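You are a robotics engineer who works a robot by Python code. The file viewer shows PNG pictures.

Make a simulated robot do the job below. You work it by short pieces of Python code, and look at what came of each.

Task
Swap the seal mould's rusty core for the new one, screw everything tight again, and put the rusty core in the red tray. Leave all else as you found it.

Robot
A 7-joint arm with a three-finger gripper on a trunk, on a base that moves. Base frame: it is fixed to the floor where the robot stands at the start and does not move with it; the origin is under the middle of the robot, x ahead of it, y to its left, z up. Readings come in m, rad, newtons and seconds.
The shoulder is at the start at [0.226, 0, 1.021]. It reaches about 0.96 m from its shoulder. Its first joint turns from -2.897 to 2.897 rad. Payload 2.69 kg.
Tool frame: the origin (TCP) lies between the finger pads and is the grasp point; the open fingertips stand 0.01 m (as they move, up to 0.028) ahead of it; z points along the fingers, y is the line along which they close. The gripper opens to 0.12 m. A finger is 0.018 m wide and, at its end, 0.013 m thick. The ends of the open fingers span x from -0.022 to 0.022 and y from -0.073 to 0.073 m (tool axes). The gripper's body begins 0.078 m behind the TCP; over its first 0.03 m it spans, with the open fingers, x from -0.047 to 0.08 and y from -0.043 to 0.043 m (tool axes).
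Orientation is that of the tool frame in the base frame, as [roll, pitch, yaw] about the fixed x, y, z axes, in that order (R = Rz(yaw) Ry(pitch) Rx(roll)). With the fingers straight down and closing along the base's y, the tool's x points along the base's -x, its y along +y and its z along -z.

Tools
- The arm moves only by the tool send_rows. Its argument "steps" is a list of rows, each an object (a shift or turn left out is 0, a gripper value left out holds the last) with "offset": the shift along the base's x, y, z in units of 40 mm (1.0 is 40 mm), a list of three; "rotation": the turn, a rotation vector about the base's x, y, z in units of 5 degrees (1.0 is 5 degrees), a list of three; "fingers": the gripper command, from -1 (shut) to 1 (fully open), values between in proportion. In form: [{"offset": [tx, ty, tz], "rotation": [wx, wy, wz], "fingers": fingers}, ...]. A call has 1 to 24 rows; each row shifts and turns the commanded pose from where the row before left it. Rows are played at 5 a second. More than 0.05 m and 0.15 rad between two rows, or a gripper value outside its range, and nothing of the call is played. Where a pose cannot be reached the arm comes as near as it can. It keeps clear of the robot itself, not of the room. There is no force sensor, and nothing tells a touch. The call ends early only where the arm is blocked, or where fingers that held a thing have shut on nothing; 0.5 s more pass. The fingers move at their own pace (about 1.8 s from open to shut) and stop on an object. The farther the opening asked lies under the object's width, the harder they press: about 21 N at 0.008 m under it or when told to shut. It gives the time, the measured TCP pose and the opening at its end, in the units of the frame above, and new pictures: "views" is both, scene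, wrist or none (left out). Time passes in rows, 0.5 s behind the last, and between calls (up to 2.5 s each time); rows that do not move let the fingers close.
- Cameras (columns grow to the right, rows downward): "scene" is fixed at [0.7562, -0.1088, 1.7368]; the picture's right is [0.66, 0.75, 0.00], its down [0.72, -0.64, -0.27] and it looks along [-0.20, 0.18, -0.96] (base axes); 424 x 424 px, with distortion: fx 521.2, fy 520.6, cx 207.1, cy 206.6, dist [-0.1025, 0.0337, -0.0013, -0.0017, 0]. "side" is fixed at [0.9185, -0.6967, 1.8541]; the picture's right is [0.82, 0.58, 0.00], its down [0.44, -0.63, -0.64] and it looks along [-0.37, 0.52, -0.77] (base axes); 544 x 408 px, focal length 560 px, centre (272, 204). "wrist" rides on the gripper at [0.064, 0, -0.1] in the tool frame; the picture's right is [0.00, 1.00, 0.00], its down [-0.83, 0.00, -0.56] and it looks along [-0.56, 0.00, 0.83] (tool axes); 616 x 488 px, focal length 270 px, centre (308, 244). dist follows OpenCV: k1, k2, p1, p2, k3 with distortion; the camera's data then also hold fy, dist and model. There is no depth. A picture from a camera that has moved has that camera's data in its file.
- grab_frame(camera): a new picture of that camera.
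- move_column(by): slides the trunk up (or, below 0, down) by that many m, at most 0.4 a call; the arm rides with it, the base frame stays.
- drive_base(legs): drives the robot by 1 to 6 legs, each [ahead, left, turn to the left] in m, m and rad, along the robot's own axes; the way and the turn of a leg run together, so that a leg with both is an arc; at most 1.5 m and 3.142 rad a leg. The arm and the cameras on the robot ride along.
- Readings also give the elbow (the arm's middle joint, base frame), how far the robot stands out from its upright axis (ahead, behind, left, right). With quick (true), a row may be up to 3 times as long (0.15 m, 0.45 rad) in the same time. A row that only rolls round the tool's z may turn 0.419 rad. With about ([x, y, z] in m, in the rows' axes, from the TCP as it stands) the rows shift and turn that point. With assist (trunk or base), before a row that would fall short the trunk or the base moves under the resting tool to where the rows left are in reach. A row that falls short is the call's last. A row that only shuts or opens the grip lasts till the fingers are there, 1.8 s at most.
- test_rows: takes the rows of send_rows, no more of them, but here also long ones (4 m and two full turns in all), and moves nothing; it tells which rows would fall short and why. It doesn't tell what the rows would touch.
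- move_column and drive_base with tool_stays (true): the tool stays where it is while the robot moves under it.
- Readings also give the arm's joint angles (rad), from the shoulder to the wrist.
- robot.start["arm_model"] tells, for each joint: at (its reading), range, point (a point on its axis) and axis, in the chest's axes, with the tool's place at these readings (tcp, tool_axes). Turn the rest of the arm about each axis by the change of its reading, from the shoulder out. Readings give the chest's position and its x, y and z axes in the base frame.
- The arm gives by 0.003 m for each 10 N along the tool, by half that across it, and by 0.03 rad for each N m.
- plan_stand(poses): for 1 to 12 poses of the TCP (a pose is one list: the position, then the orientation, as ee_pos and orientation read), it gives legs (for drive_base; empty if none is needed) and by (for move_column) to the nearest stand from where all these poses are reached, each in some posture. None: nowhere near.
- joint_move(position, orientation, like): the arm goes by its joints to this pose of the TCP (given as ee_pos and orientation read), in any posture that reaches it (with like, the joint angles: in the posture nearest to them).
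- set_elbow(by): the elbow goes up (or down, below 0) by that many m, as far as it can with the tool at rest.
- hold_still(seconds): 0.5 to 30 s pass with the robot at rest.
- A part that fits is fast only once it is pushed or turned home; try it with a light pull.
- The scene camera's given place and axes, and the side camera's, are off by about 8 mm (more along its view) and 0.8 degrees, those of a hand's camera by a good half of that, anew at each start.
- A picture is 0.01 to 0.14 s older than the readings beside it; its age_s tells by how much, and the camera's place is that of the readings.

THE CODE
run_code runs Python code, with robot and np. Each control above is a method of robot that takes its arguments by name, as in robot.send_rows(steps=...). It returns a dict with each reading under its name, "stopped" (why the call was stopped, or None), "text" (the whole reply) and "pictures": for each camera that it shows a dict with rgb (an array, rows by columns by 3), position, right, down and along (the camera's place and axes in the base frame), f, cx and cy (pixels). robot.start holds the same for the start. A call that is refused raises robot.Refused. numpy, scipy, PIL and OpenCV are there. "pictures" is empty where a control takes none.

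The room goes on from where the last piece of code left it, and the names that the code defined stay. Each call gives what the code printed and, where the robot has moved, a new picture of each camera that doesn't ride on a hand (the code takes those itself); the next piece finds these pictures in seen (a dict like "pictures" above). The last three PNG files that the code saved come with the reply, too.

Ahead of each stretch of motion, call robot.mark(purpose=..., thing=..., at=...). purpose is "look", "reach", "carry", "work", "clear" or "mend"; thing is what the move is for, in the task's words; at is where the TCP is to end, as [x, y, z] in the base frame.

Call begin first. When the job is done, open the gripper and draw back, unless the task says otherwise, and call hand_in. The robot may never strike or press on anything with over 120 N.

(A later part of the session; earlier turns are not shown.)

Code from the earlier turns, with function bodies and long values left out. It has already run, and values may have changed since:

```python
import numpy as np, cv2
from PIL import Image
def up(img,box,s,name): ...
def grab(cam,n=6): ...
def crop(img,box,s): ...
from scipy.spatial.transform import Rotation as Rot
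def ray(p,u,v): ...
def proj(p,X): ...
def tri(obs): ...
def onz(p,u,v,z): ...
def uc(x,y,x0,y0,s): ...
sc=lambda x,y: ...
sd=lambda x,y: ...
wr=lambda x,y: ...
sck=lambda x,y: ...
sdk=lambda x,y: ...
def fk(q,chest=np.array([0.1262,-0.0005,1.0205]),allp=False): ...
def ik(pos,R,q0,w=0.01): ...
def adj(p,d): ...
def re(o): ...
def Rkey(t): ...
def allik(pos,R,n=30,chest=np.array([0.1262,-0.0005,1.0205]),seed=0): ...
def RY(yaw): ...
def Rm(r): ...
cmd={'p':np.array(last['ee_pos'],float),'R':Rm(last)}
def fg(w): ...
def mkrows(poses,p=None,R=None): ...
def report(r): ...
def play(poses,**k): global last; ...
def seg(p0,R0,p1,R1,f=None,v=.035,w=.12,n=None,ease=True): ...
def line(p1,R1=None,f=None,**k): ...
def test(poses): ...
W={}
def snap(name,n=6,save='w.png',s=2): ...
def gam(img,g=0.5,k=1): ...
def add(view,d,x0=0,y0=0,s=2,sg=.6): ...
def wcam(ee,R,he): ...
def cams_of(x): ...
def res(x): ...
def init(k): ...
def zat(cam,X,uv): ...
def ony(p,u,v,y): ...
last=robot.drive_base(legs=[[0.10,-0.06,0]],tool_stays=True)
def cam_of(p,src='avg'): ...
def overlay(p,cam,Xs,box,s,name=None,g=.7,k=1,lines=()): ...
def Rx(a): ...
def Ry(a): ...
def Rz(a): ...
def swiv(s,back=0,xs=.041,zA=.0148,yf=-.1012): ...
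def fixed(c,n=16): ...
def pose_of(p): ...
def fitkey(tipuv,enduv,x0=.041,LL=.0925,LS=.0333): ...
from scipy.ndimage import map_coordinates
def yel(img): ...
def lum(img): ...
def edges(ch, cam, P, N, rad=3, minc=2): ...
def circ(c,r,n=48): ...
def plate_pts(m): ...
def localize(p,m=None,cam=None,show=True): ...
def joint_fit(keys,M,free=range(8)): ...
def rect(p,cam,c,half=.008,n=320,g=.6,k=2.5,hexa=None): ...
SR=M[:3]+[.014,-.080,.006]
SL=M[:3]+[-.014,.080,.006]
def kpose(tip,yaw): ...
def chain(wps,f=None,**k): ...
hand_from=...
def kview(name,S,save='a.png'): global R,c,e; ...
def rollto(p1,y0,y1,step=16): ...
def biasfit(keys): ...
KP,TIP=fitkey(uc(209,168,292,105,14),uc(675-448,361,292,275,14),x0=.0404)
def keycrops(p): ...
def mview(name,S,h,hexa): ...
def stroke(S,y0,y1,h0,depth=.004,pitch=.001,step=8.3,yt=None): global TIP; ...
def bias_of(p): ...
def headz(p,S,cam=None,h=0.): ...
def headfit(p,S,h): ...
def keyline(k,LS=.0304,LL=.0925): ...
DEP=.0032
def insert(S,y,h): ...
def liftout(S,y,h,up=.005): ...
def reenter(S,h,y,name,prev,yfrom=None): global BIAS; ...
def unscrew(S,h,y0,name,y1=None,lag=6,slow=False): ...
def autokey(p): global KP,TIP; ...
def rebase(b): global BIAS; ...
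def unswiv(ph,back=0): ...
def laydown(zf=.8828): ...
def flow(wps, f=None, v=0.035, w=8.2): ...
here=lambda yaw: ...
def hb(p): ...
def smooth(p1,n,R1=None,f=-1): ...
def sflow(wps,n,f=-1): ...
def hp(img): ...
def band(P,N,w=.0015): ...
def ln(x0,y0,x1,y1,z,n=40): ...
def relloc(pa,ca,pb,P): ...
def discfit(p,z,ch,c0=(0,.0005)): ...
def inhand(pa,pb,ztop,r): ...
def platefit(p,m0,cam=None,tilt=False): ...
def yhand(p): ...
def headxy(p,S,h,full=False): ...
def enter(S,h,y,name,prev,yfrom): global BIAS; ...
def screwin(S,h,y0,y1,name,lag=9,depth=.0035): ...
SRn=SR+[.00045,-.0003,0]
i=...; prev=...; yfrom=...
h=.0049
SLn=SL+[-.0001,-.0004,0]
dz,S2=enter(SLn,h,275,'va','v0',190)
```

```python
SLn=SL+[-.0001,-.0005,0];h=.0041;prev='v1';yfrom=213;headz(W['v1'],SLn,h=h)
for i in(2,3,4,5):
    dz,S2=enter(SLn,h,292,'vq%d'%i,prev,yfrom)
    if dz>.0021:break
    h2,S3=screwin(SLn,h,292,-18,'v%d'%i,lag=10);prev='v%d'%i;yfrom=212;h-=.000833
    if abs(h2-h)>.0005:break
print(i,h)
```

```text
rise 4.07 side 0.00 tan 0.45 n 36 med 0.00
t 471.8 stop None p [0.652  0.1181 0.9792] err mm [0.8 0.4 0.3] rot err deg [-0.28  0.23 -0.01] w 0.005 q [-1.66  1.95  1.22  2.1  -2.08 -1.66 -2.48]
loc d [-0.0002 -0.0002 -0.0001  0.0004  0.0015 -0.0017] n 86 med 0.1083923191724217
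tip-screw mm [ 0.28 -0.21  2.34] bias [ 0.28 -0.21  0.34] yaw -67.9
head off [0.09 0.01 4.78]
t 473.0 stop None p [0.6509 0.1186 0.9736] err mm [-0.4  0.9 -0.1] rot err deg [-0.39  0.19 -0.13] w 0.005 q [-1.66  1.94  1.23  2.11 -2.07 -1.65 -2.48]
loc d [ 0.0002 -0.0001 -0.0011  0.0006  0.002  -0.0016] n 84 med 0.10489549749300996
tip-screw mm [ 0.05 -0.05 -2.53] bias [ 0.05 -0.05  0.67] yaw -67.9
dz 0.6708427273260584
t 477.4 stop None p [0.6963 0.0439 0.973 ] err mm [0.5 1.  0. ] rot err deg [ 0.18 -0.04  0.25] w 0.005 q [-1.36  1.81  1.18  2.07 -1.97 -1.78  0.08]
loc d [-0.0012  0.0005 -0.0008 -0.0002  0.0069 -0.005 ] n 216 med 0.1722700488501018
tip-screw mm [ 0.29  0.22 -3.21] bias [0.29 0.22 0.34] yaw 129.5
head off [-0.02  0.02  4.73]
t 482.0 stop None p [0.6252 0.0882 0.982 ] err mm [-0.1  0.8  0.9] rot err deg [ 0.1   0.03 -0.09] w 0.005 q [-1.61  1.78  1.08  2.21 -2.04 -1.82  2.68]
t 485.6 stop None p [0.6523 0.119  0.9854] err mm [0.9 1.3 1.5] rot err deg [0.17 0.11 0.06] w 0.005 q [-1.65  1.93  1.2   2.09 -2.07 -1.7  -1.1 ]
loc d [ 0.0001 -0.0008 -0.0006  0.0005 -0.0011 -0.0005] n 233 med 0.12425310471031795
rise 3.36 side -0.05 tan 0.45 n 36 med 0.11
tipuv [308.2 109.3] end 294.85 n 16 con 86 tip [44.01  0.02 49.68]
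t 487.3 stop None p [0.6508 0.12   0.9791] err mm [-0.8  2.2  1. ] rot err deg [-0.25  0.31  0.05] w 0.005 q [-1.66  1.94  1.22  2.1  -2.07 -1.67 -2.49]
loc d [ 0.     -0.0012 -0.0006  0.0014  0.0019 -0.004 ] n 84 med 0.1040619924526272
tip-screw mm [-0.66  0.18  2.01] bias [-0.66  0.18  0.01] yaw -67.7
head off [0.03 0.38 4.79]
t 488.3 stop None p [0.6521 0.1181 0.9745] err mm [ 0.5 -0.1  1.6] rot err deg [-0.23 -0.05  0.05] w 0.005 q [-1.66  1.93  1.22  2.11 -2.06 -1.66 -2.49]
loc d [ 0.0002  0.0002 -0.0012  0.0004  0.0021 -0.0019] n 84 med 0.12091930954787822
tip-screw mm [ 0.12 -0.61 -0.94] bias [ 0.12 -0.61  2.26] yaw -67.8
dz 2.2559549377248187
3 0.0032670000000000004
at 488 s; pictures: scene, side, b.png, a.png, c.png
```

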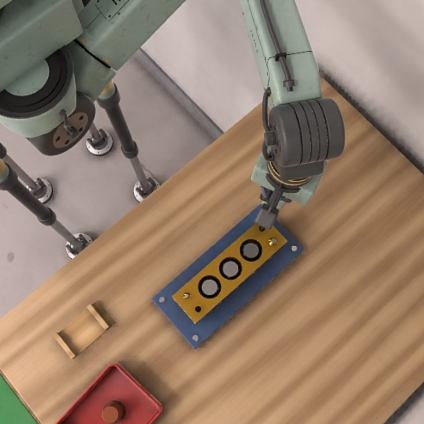

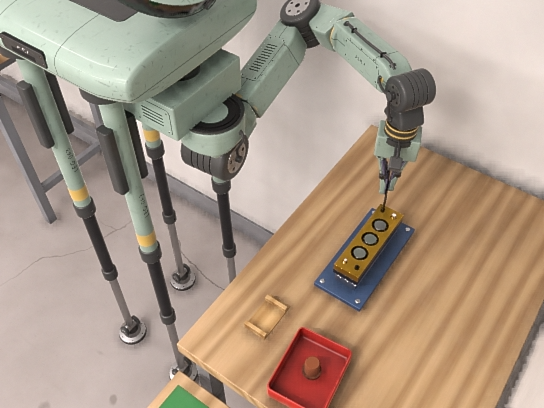

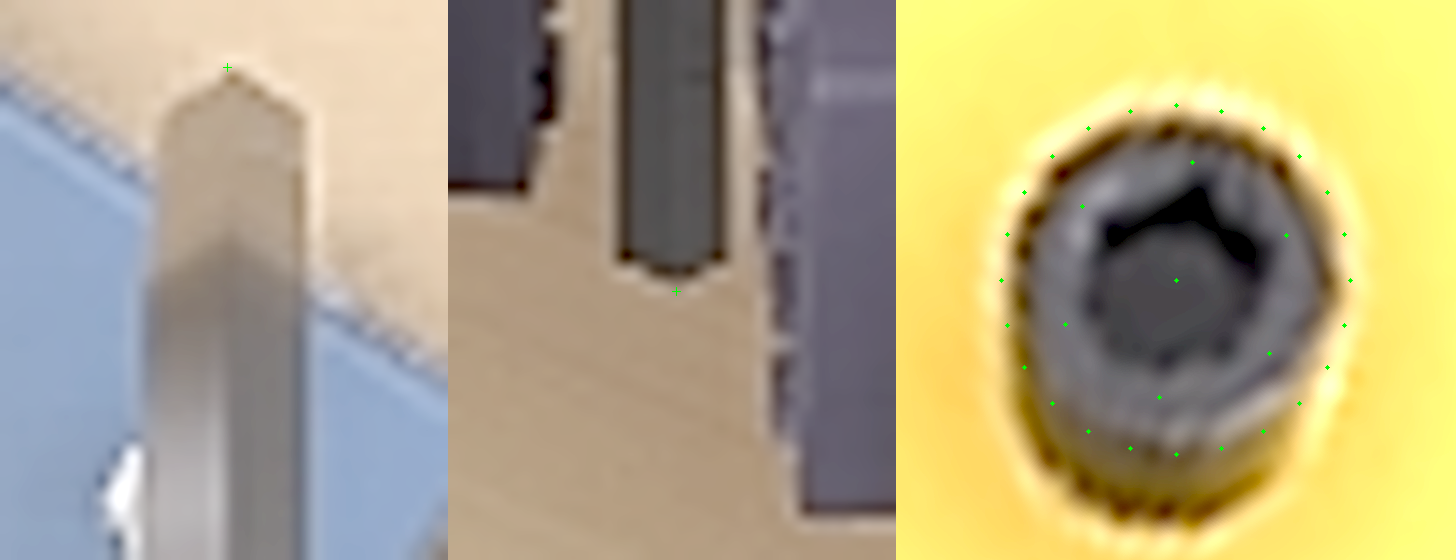

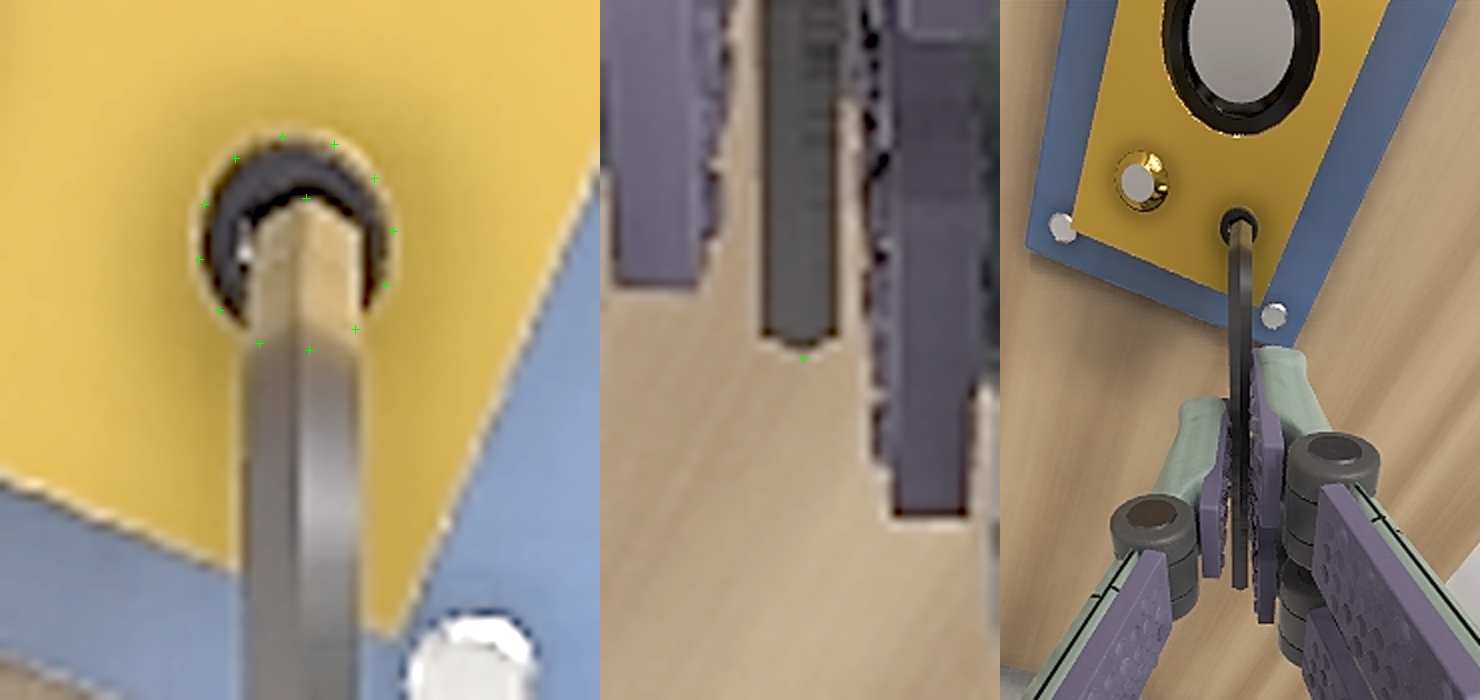

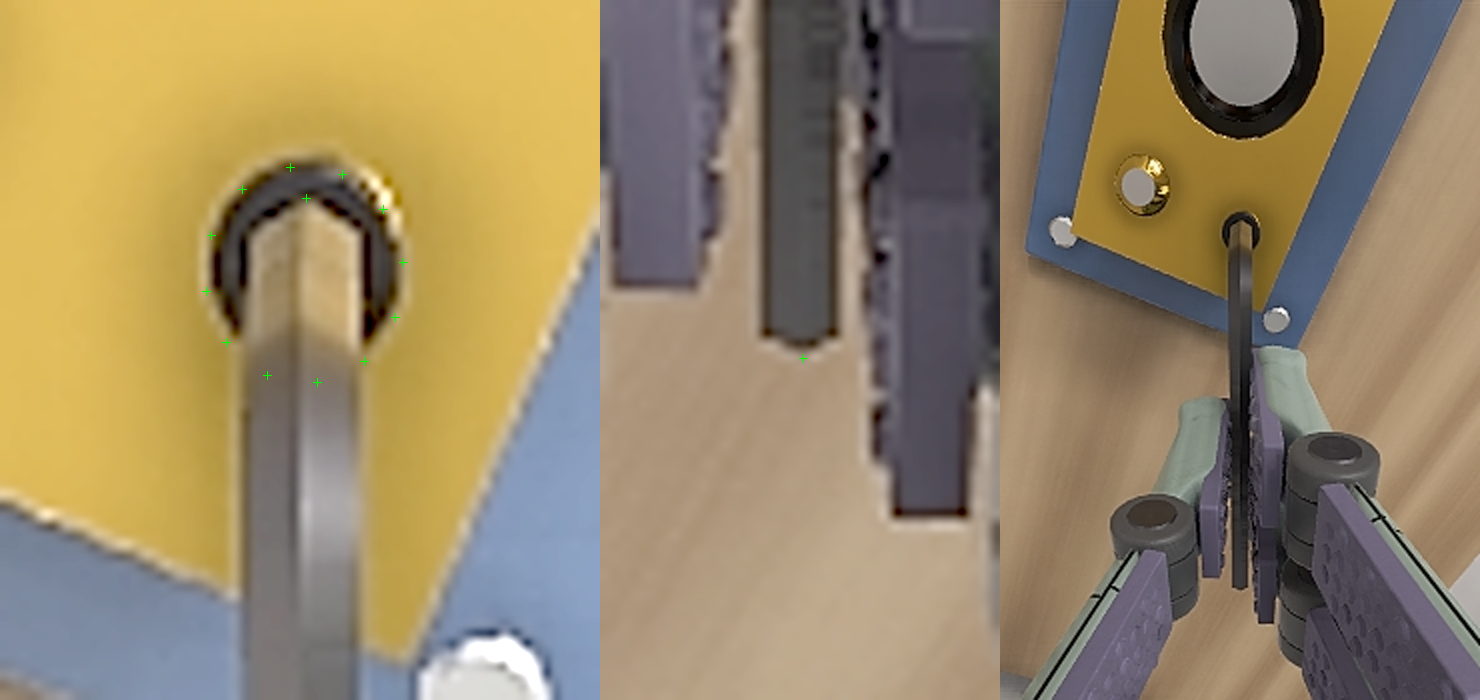

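```python
robot.mark(purpose='mend',thing='left screw of the seal mould',at=[float(v) for v in cmd['p']])
p0=cmd['p'].copy()
play([(p0+[-.0002,.0007,.0012],RY(292),-1),(p0+[-.0002,.0007,0],RY(292),-1)])
b=kview('vq32',SLn+[0,0,h])
```

```text
t 488.9 stop None p [0.6515 0.1178 0.9728] err mm [ 0.1 -1.1 -0.1] rot err deg [-0.15  0.22 -0.12] w 0.005 q [-1.66  1.93  1.23  2.11 -2.06 -1.66 -2.49]
loc d [ 0.0002 -0.0001 -0.0009  0.0004  0.0033 -0.0033] n 84 med 0.10859765405704774
tip-screw mm [ 0.09 -0.1  -2.73] bias [ 0.26 -1.18  0.47] yaw -67.8
at 489 s; pictures: scene, side, a.png
```

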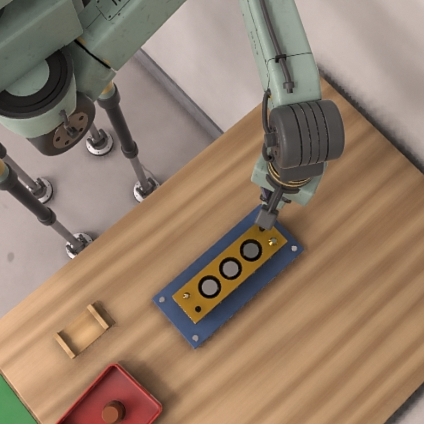

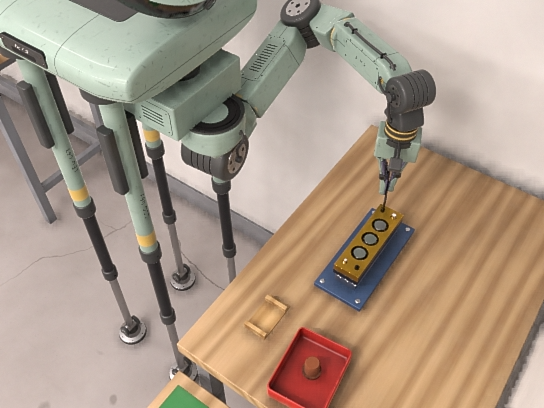

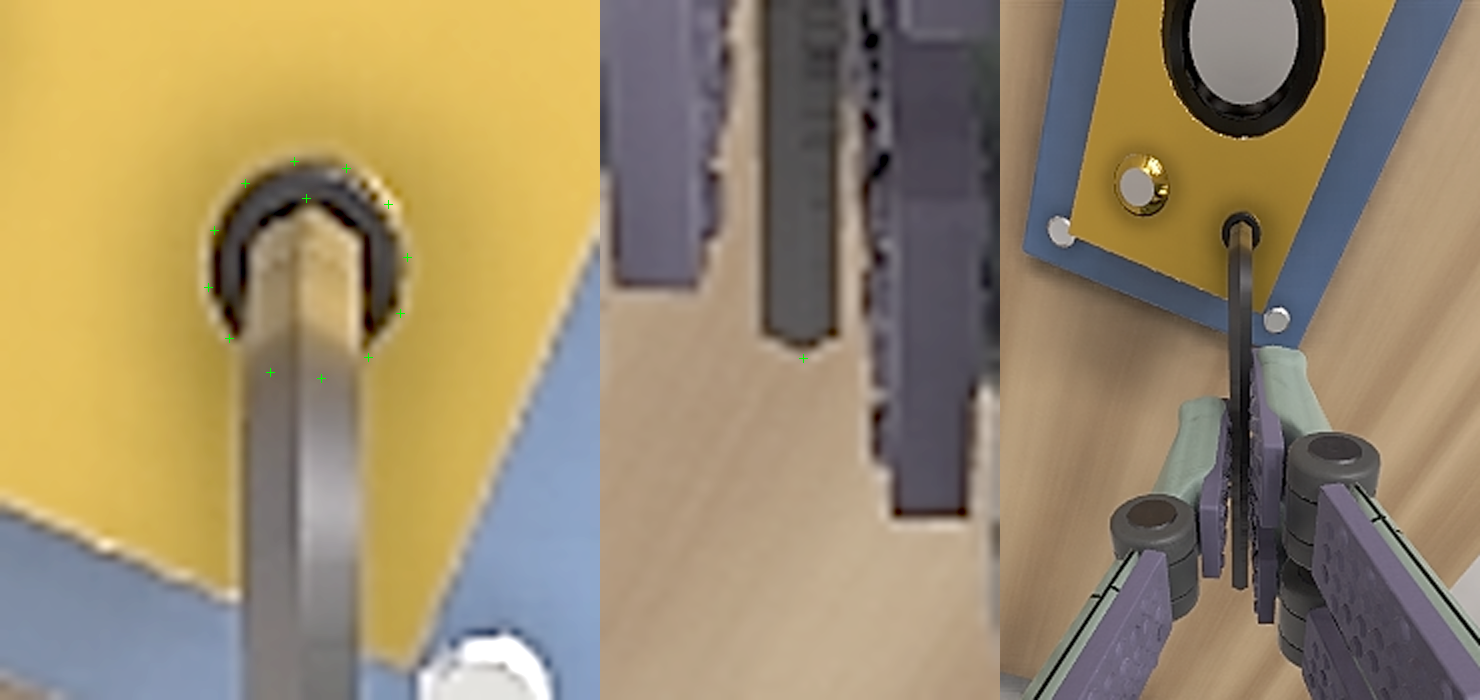

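```python
robot.mark(purpose='work',thing='left screw of the seal mould',at=[float(v) for v in kpose(SL,-18)[0]])
rebase(np.array([.0002,-.0007,.0003]))
h2,S3=screwin(SLn,h,292,-18,'v3',lag=10);prev='v3';h-=.000833
if abs(h2-h)<.0005:
  for i in(4,5):
    dz,S2=enter(SLn,h,292,'vq%d'%i,prev,212)
    if dz>.0019:break
    h2,S3=screwin(SLn,h,292,-18,'v%d'%i,lag=10);prev='v%d'%i;h-=.000833
    if abs(h2-h)>.0005:break
print(i,h)
```

```text
t 493.4 stop None p [0.6974 0.0441 0.9723] err mm [1.6 1.3 0.1] rot err deg [-0.06  0.07  0.02] w 0.005 q [-1.37  1.84  1.2   2.07 -1.99 -1.76  0.1 ]
loc d [-0.0016 -0.     -0.0004 -0.0004  0.0043 -0.0043] n 216 med 0.1903262433923401
tip-screw mm [ 0.23  0.27 -3.15] bias [0.23 0.27 0.4 ] yaw 129.2
head off [-0.02 -0.1   4.7 ]
t 498.1 stop None p [0.625  0.0886 0.9801] err mm [-0.3  1.2 -0.2] rot err deg [ 0.13  0.14 -0.09] w 0.005 q [-1.62  1.8   1.09  2.21 -2.05 -1.8   2.69]
t 501.7 stop None p [0.651  0.1193 0.9843] err mm [-0.4  1.6  0.4] rot err deg [0.17 0.11 0.01] w 0.005 q [-1.66  1.96  1.21  2.09 -2.08 -1.67 -1.08]
loc d [-0.0013 -0.0009 -0.     -0.0007  0.0008 -0.0026] n 233 med 0.12267037983599577
rise 2.32 side -0.00 tan 0.46 n 36 med 0.12
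tipuv [308.4 109.3] end 294.85 n 16 con 85 tip [44.    0.13 49.67]
t 503.5 stop None p [0.6522 0.1178 0.9777] err mm [ 0.5 -0.   0.4] rot err deg [-0.22  0.38  0.1 ] w 0.005 q [-1.66  1.96  1.23  2.1  -2.08 -1.65 -2.48]
loc d [-0.0001 -0.0005 -0.0011  0.0009  0.0019 -0.0029] n 86 med 0.12173678571654492
tip-screw mm [ 0.2  -1.17  2.  ] bias [ 0.2  -1.17 -0.  ] yaw -67.7
head off [-0.01  0.25  4.76]
t 504.7 stop None p [0.653  0.1188 0.9726] err mm [1.3 0.7 0.5] rot err deg [-0.41  0.24 -0.13] w 0.005 q [-1.66  1.95  1.24  2.11 -2.07 -1.64 -2.48]
loc d [ 0.0002  0.0003 -0.0003  0.      0.0058 -0.0014] n 84 med 0.11624628099000156
tip-screw mm [ 0.15 -0.27 -2.16] bias [ 0.15 -0.27  1.04] yaw -67.8
dz 1.0445843433939812
t 509.0 stop None p [0.6952 0.0446 0.9715] err mm [-0.6  1.8  0.2] rot err deg [ 0.09 -0.56 -0.04] w 0.005 q [-1.38  1.83  1.19  2.08 -1.98 -1.75  0.1 ]
loc d [-0.0016  0.0004 -0.0002 -0.0032  0.0095 -0.004 ] n 216 med 0.15067857607108245
tip-screw mm [ 0.68  0.72 -2.81] bias [0.68 0.72 0.74] yaw 129.3
head off [-0.05  0.12  4.76]
t 513.4 stop None p [0.6247 0.088  0.9797] err mm [-0.6  0.6  0.2] rot err deg [-0.13 -0.14 -0.04] w 0.005 q [-1.62  1.79  1.09  2.21 -2.05 -1.8   2.69]
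t 517.0 stop None p [0.6512 0.1175 0.9856] err mm [-0.2 -0.2  1.7] rot err deg [-0.17  0.1   0.01] w 0.005 q [-1.66  1.94  1.2   2.09 -2.08 -1.68 -1.09]
loc d [ 0.0003 -0.0008 -0.0005 -0.0005 -0.0001  0.0005] n 235 med 0.12436687189597131
rise 1.67 side -0.05 tan 0.45 n 36 med 0.11
tipuv [307.8 109.4] end 294.85 n 16 con 86 tip [43.96 -0.19 49.65]
t 518.8 stop None p [0.6515 0.1184 0.9757] err mm [ 0.1  0.7 -0.7] rot err deg [-0.16  0.09 -0.07] w 0.005 q [-1.67  1.96  1.23  2.1  -2.08 -1.65 -2.48]
loc d [ 0.0001 -0.0008 -0.0011  0.001   0.0032 -0.0018] n 84 med 0.11498271071192107
tip-screw mm [-0.22  0.16  1.88] bias [-0.22  0.16 -0.12] yaw -67.8
head off [-0.04  0.19  4.73]
t 519.8 stop None p [0.6524 0.1187 0.9713] err mm [1.1 0.8 0.1] rot err deg [-0.25 -0.   -0.07] w 0.005 q [-1.67  1.95  1.24  2.11 -2.07 -1.64 -2.48]
loc d [ 0.0002 -0.0004 -0.0006  0.0009  0.0031 -0.0012] n 84 med 0.1189086541942359
tip-screw mm [ 0.09 -0.35 -2.5 ] bias [ 0.09 -0.35  0.7 ] yaw -67.9
dz 0.6990556116652918
t 524.2 stop None p [0.6961 0.0434 0.9703] err mm [ 0.3  0.5 -0.2] rot err deg [ 0.26 -0.05  0.07] w 0.005 q [-1.36  1.82  1.2   2.08 -1.98 -1.76  0.09]
loc d [-0.0027 -0.0002 -0.0008 -0.001   0.0101 -0.0018] n 213 med 0.14747370975819482
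tip-screw mm [ 0.3   0.01 -3.44] bias [0.3  0.01 0.11] yaw 129.3
head off [-0.16  0.07  4.73]
t 528.8 stop None p [0.6254 0.0882 0.9785] err mm [ 0.1  0.8 -0.1] rot err deg [-0.31  0.08 -0.32] w 0.005 q [-1.61  1.79  1.09  2.21 -2.05 -1.81  2.69]
t 532.4 stop None p [0.6519 0.118  0.9838] err mm [ 0.5  0.3 -0. ] rot err deg [ 0.07  0.18 -0.22] w 0.005 q [-1.66  1.95  1.21  2.09 -2.08 -1.68 -1.09]
loc d [-0.0002 -0.0008 -0.0006  0.0004 -0.0004 -0.0019] n 235 med 0.12330052853505041
rise 0.81 side 0.01 tan 0.45 n 36 med 0.00
tipuv [307.5 109. ] end 294.85 n 16 con 88 tip [44.16 -0.34 49.76]
5 0.0007680000000000005
at 532 s; pictures: scene, side, c.png, a.png, b.png
```

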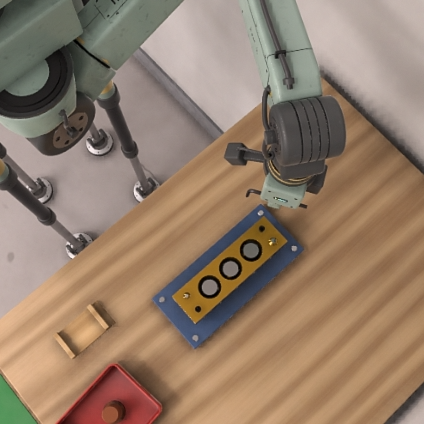

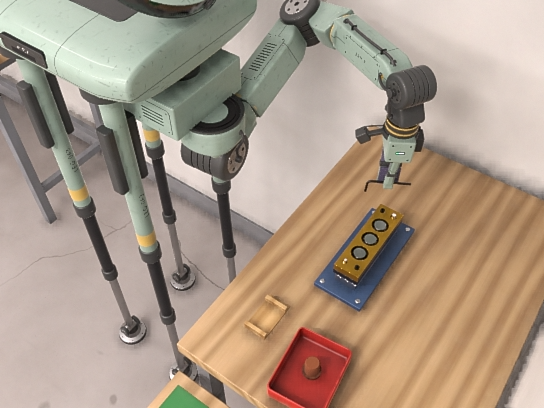

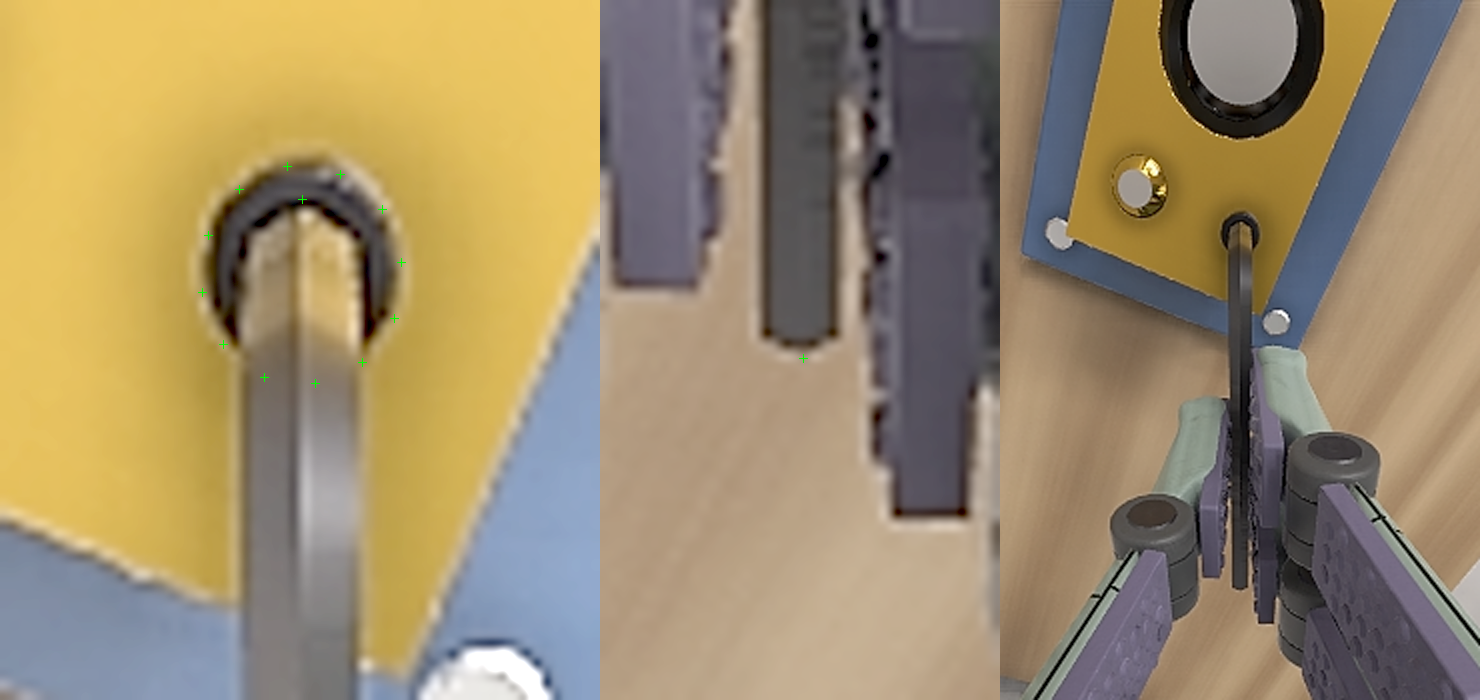

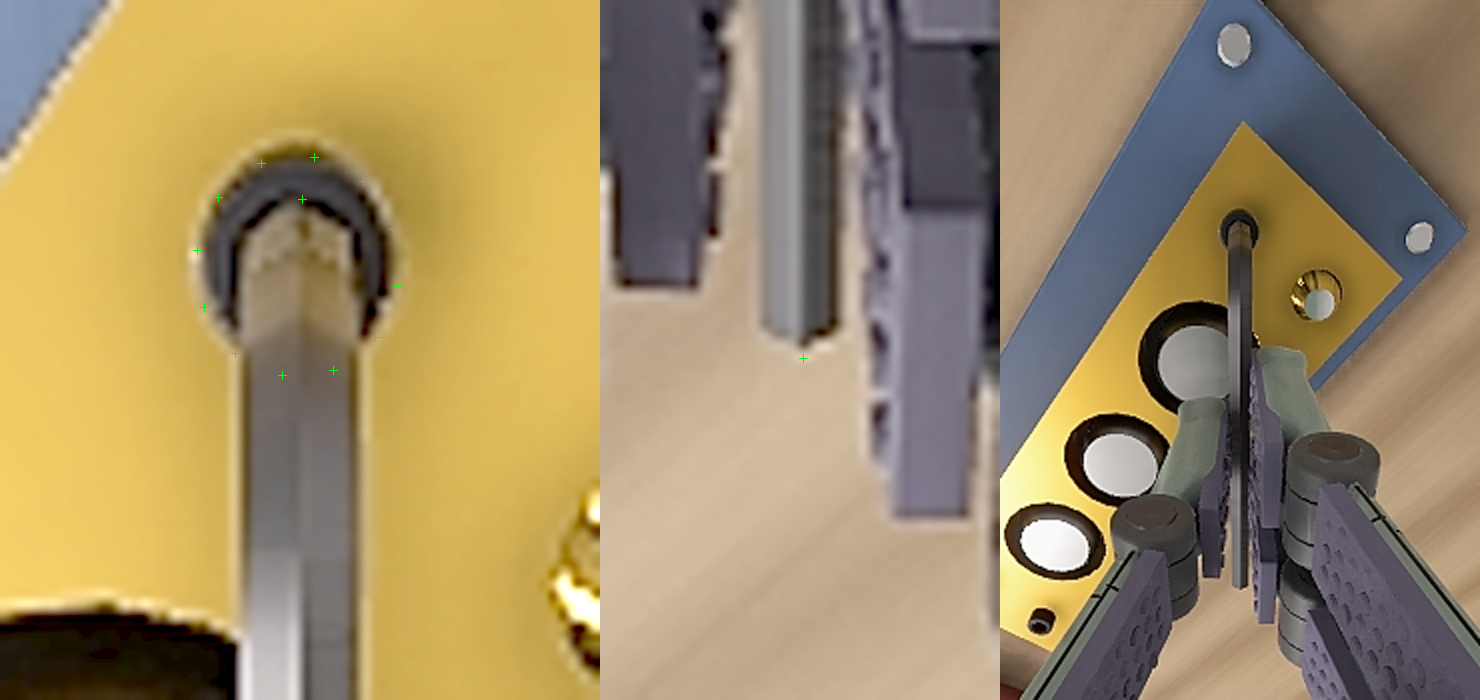

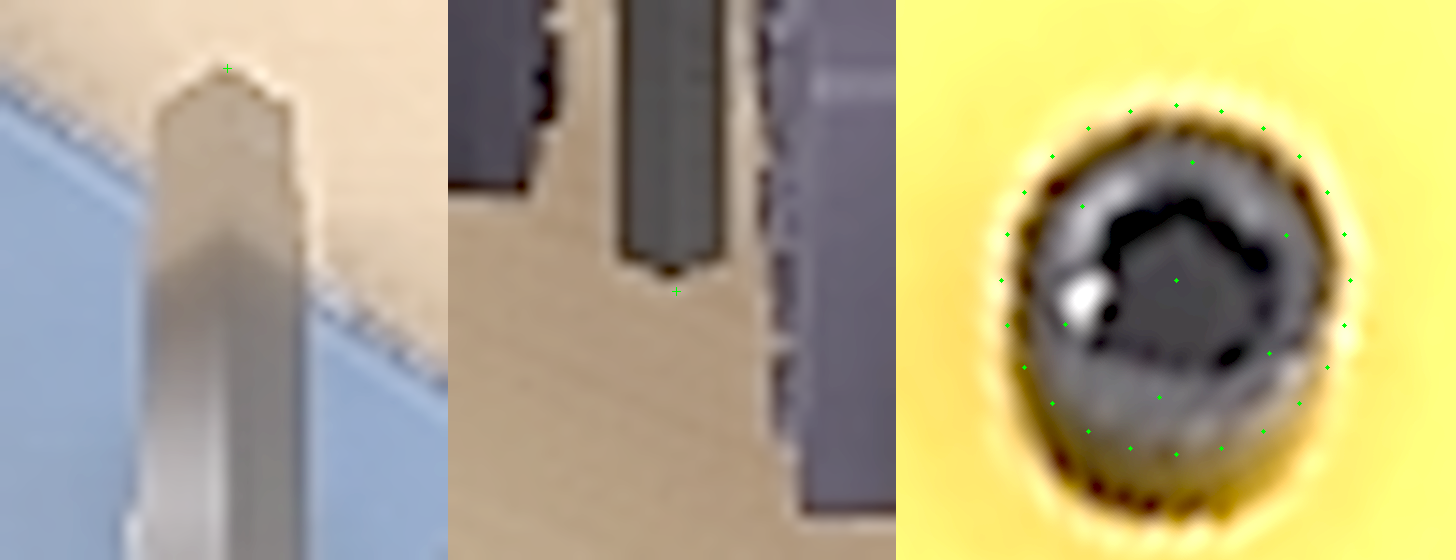

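```python
import inspect
robot.mark(purpose='work',thing='left screw of the seal mould',at=list(map(float,kpose(SLn+[0,0,h-.0035],292)[0])))
dz,S2=enter(SLn,h,292,'vq6','v5',212)
print(dz,S2-SLn)
```

```text
t 534.2 stop None p [0.6515 0.1183 0.9748] err mm [ 0.3  0.5 -0.9] rot err deg [-0.28  0.23 -0.01] w 0.005 q [-1.67  1.95  1.23  2.1  -2.08 -1.65 -2.48]
loc d [ 0.0006  0.0001 -0.0016 -0.      0.0018 -0.0024] n 84 med 0.11723245067494133
tip-screw mm [-0.22  0.21  2.16] bias [-0.22  0.21  0.16] yaw -67.8
head off [0.06 0.14 4.76]
t 535.2 stop None p [0.6506 0.1187 0.9729] err mm [-0.6  0.7  2.4] rot err deg [-0.34  0.08 -0.01] w 0.005 q [-1.67  1.95  1.24  2.11 -2.07 -1.64 -2.48]
loc d [ 0.0001 -0.0009 -0.0007  0.0013  0.0021 -0.0033] n 84 med 0.10055021650631826
tip-screw mm [-0.2  -0.22 -1.22] bias [-0.2  -0.22  1.98] yaw -67.8
dz 1.9773814068727025
0.0019773814068727025 [0.0001 0.0001 0.    ]
at 535 s; pictures: scene, side, a.png, c.png
```

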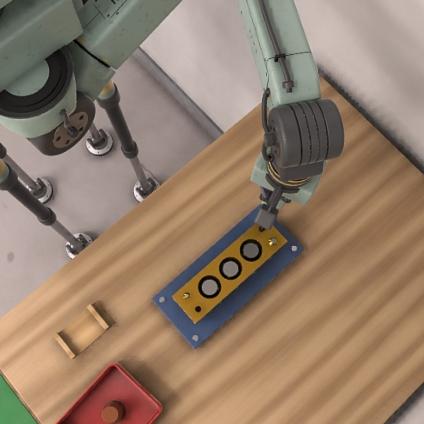

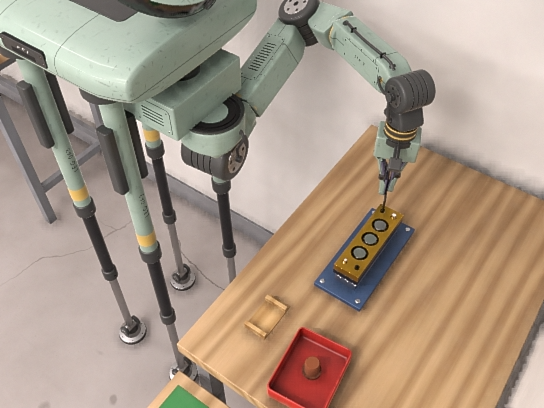

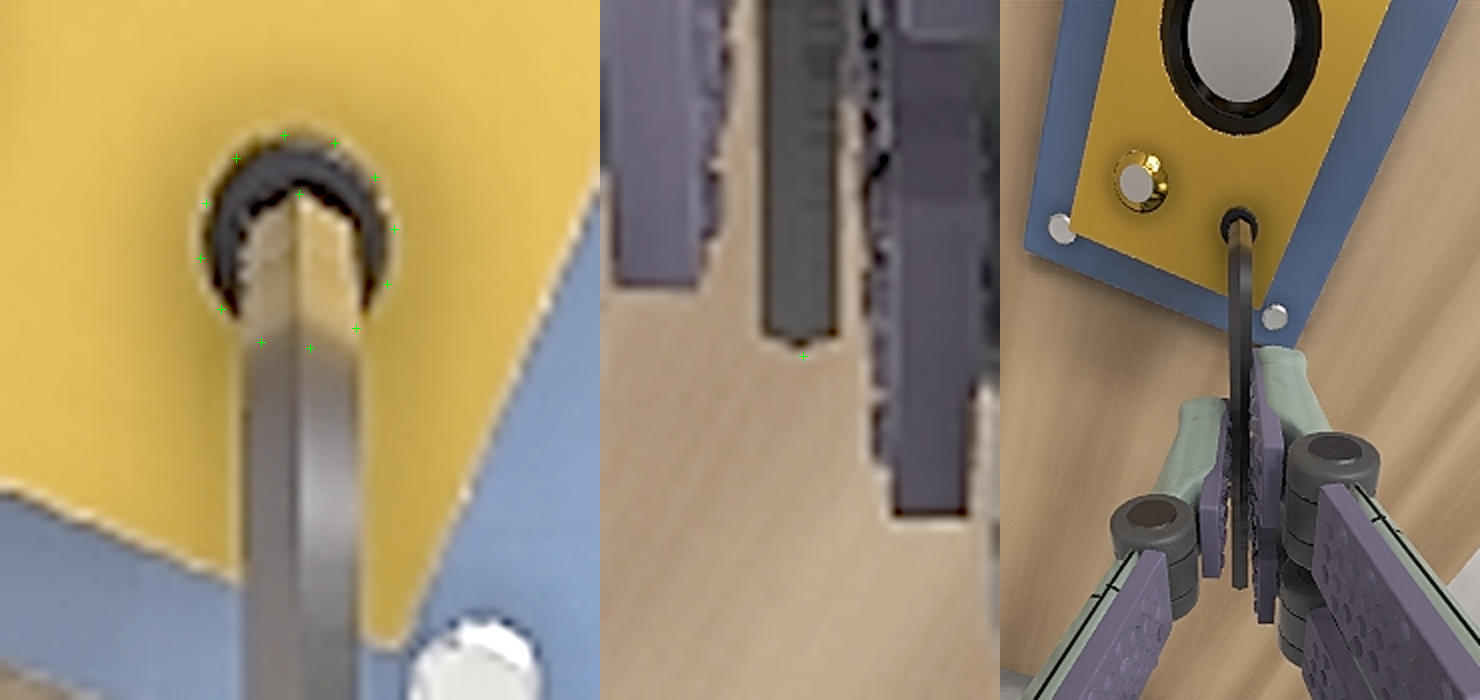

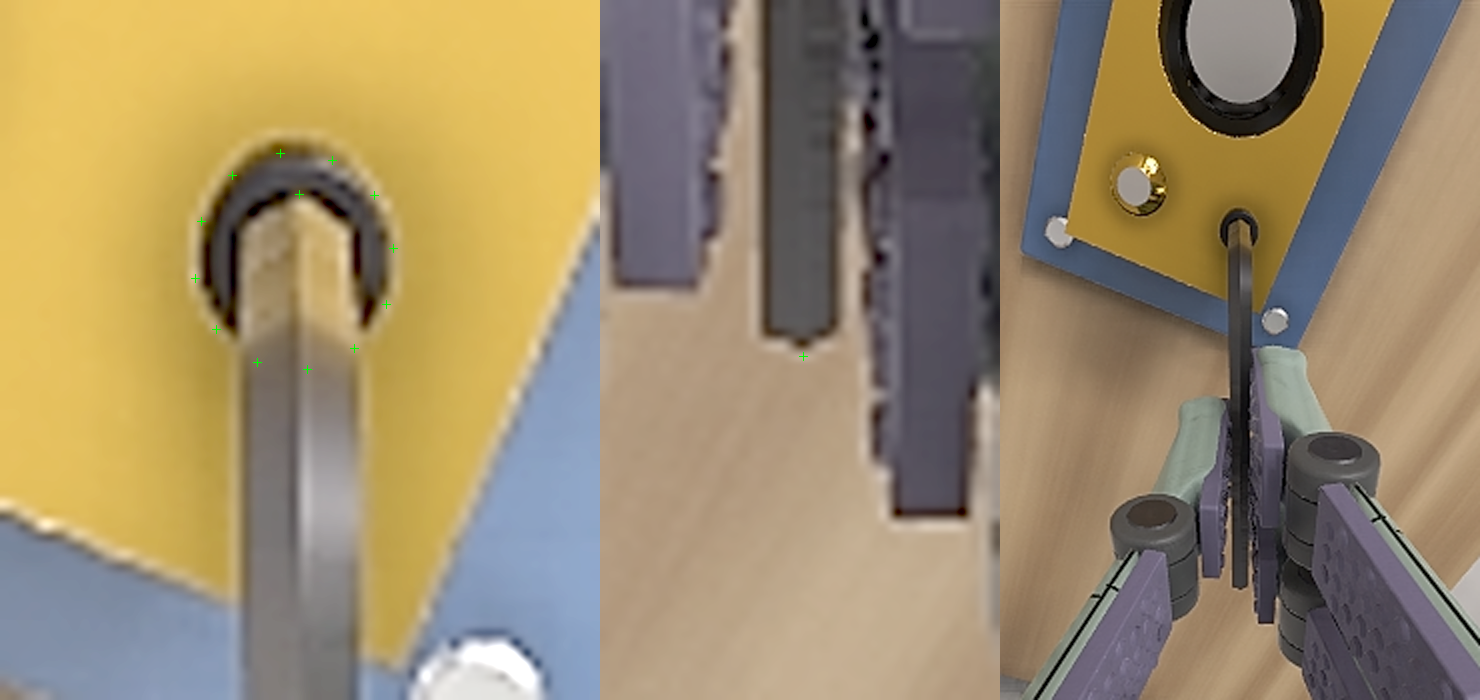

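```python
print(DEP)
ks=[k for k in W if 'loc' in W[k]]
for k in ks[-50:]:
    e,R=hand_from(W[k]['loc']);t=e+R@TIP
    S=SLn if t[1]>0 else SRn
    print(k,((t-S)*1e3).round(2),np.degrees(np.arctan2(R[1,0],R[0,0])).round(1))
```

```text
0.0032
P3 [ 13.84 -35.07 -45.08] 90.1
Y5 [ 13.6  -35.2  -44.97] 90.1
K2 [-30.52 -20.55 -13.73] 0.0
t0 [-24.56  50.93  13.19] 165.2
ta0 [-0.99 -1.84  7.6 ] -108.8
ta1 [-1.08 -1.51  2.99] -108.8
t1s [-0.17  1.27  1.4 ] 85.5
t1 [-38.24  41.02  13.73] -177.8
tb0 [-0.1  -1.29  6.4 ] -97.9
tb1 [ 0.04 -1.34  1.57] -97.9
t2s [0.29 1.04 0.59] 99.6
t2 [-38.36  41.23  12.28] -177.6
tq30 [ 0.51 -1.24  5.47] -95.9
tq31 [-0.24 -1.06  1.04] -96.0
t3s [-0.21  0.86  0.07] 100.8
t3 [-40.19  39.22  11.82] -175.6
tq40 [ 0.39 -1.03  4.48] -95.6
tq41 [ 0.   -0.84  0.04] -95.7
t4s [-0.26  0.8  -0.69] 100.6
t4 [-40.17  39.52  12.24] -175.4
tq50 [ 1.16 -0.36  3.76] -95.6
tq51 [ 0.28 -0.86 -0.62] -95.7
t5s [-0.7   0.85 -1.62] 101.0
t5 [-40.05  39.17  11.58] -175.3
tq60 [-1.14 -0.05  2.77] -95.4
tq61 [ 0.39 -0.66 -1.92] -95.5
v0 [-38.99  35.47  14.37] -169.4
va0 [-0.32  0.1   7.87] -84.7
va1 [-0.07 -0.43  1.57] -84.8
v1s [-0.24  0.11  0.61] 112.8
v1 [-54.54  15.68  12.74] -146.8
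vq20 [ 0.33 -0.37  6.35] -67.9
vq21 [ 0.19 -0.2   1.48] -67.9
v2s [0.07 0.26 0.4 ] 129.5
v2 [-53.89  17.75  12.3 ] -147.9
vq30 [-0.27  0.17  5.2 ] -67.7
vq31 [ 0.53 -0.25  2.24] -67.8
vq32 [ 0.47 -0.11  0.45] -67.8
v3s [ 0.03  0.3  -0.37] 129.2
v3 [-54.5   17.58  10.75] -147.8
vq40 [ 0.7  -1.14  4.34] -67.7
vq41 [0.63 0.01 0.19] -67.8
v4s [ 0.47  0.76 -0.87] 129.3
v4 [-54.46  17.38  12.33] -148.0
vq50 [-0.01  0.03  3.37] -67.8
vq51 [ 0.26 -0.3  -1.01] -67.9
v5s [ 0.07  0.08 -2.35] 129.3
v5 [-53.72  16.54  10.7 ] -148.0
vq60 [-0.22  0.21  2.93] -67.8
vq61 [-0.15 -0.08 -0.45] -67.8
at 535 s; pictures: none, as the robot has not moved
```

```python
ims=[rect(W[k],W[k]['loc'],SLn+[0,0,hh-.0003],n=480,hexa=292) for k,hh in(('v3',.00245),('v4',.0016),('v5',.00077))]
Image.fromarray(np.hstack(ims)).save('b.png')
ims=[gam(crop(W[k]['rgb'],(288,95,328,140),10),.6) for k in('vq31','vq41','vq51','vq61')]
Image.fromarray(np.hstack(ims)).save('a.png')
```

```text
at 535 s; pictures: b.png, a.png
```

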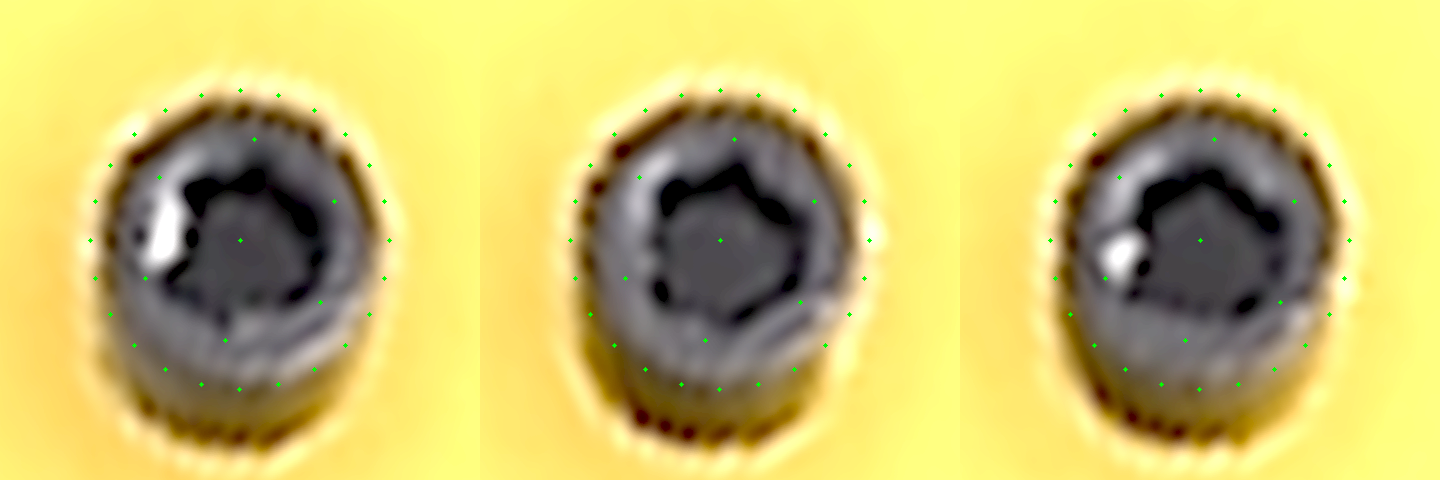

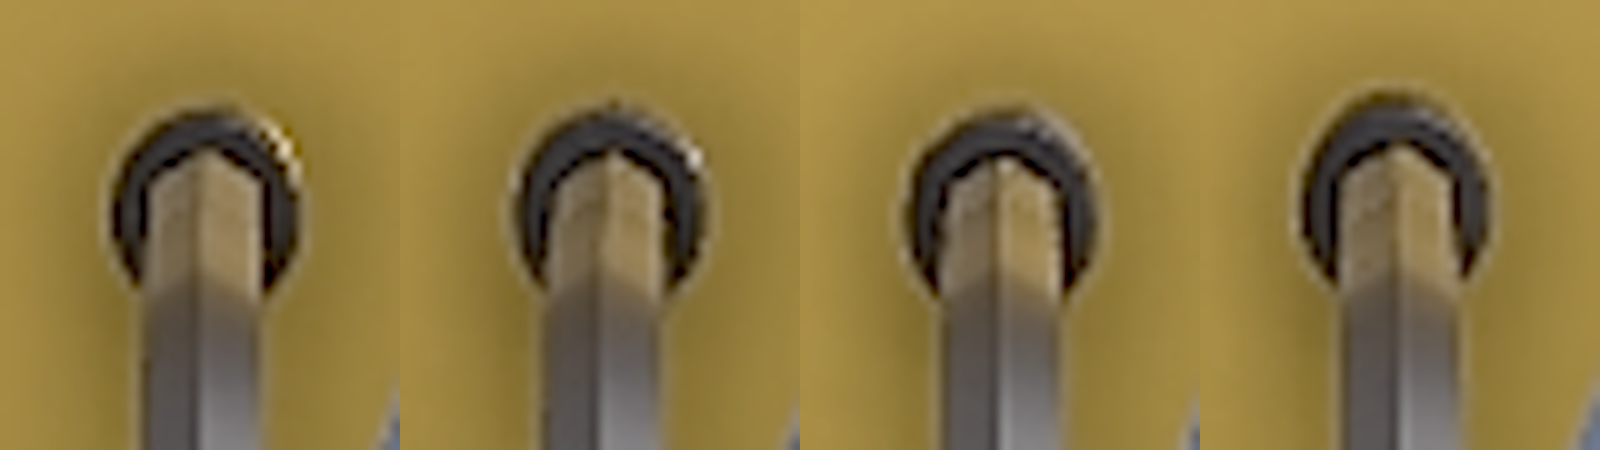

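```python
Sx=S2+[.0003,.0002,0]
play([kpose(Sx+[0,0,h-.0032],289),kpose(Sx+[0,0,h-.0035],284)])
b=kview('vq62',S2+[0,0,h])
```

```text
t 536.0 stop None p [0.6572 0.1205 0.9705] err mm [-0.2  0.4  0.3] rot err deg [-0.38  0.35 -0.03] w 0.005 q [-1.64  1.92  1.24  2.09 -2.05 -1.67 -2.35]
loc d [ 0.0002 -0.0006 -0.0004  0.0009  0.0026 -0.0041] n 83 med 0.12029417346267153
tip-screw mm [-0.22 -0.23 -3.39] bias [-0.52 -0.43  0.11] yaw -75.7
at 536 s; pictures: scene, side, a.png
```

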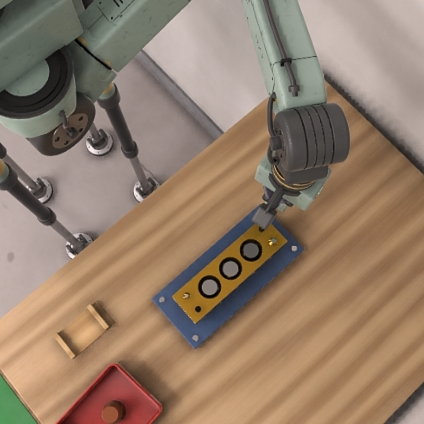

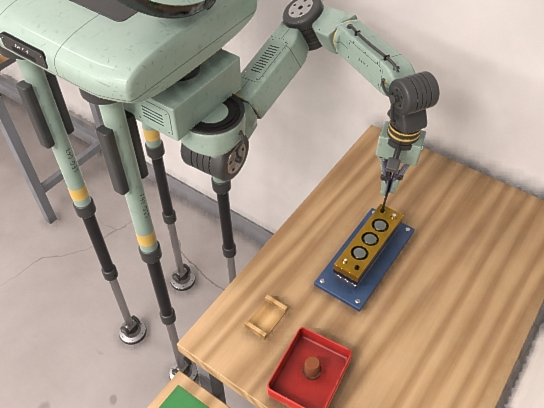

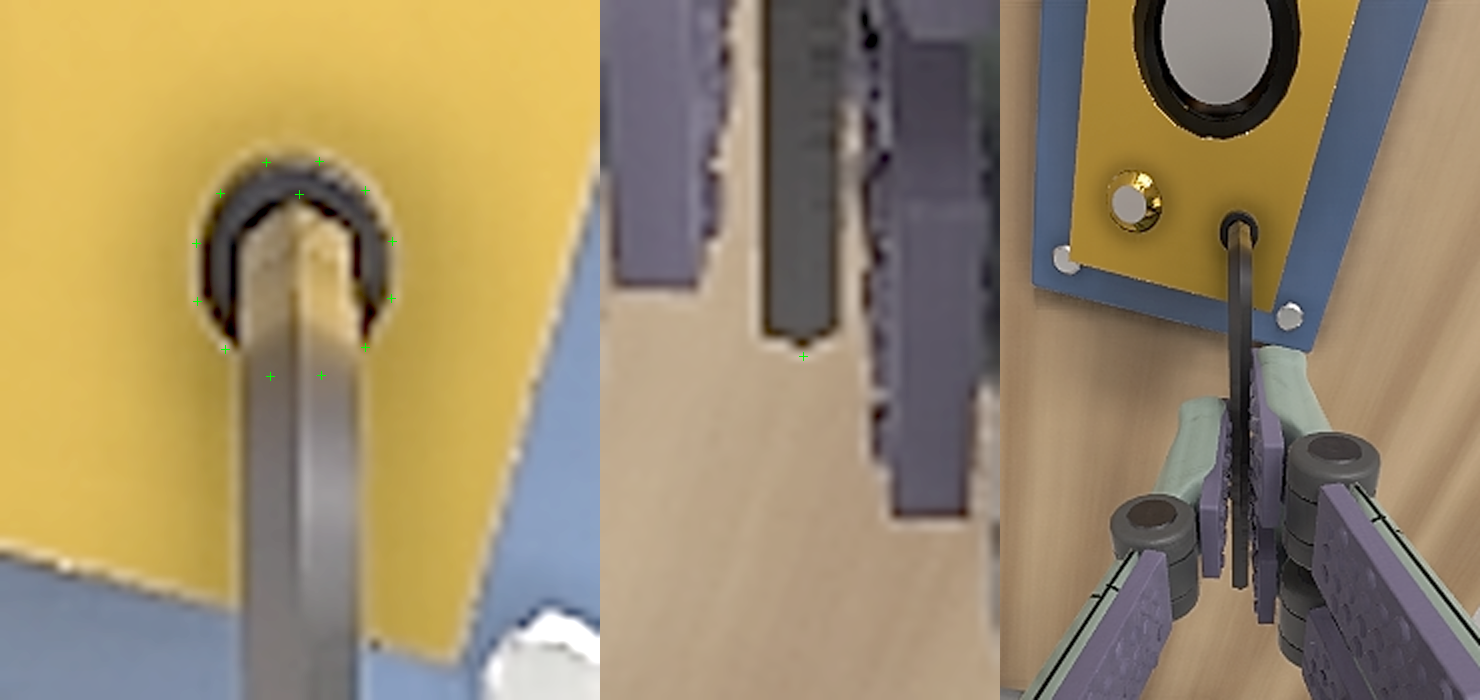

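```python
def keycol(p,rows):
    L=lum(p['rgb']);out=[]
    for r0,r1 in rows:
        u=np.arange(296,320,.1);l=np.mean([map_coordinates(L,[0*u+v,u],order=3) for v in range(r0,r1)],0)
        g=l[10:]-l[:-10];uu=u[5:-5];a=uu[np.where(uu<309,g,0).argmin()];b=uu[np.where((uu>a+3)&(uu<a+15),g,-99).argmax()];out.append(round((a+b)/2,2))
    return out
def twist(r=None):
    r=last if r is None else r
    return np.degrees(Rot.from_matrix(Rm(r)@cmd['R'].T).as_rotvec())[2]
print(keycol(W['vq62'],[(140,150),(284,291)]))
SLn=(SLn+S2)/2
h0=h;y0=284
play(stroke(SLn,284,86,h0,depth=.0034,yt=-.0002));ycur=86
kview('v6s',SLn+[0,0,h0-.00055]);headxy(W['v6s'],SLn,h0-.00055)
print(keycol(W['v6s'],[(140,150),(284,291)]),twist())
```

```text
[np.float64(304.5), np.float64(307.6)]
t 541.2 stop None p [0.6663 0.0344 0.9707] err mm [1.1 1.4 0.9] rot err deg [-0.23 -0.01 -0.23] w 0.005 q [-1.42  1.81  1.15  2.17 -2.02 -1.76  0.79]
loc d [-0.0003  0.0023  0.0005  0.0089  0.001  -0.004 ] n 123 med 0.13391845640339362
tip-screw mm [ 0.31 -0.12 -2.95] bias [ 0.31 -0.12  0.45] yaw 86.1
head off [0.01 0.02 4.76]
[np.float64(307.5), np.float64(307.5)] -0.22817108300885988
at 541 s; pictures: scene, side, a.png
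```

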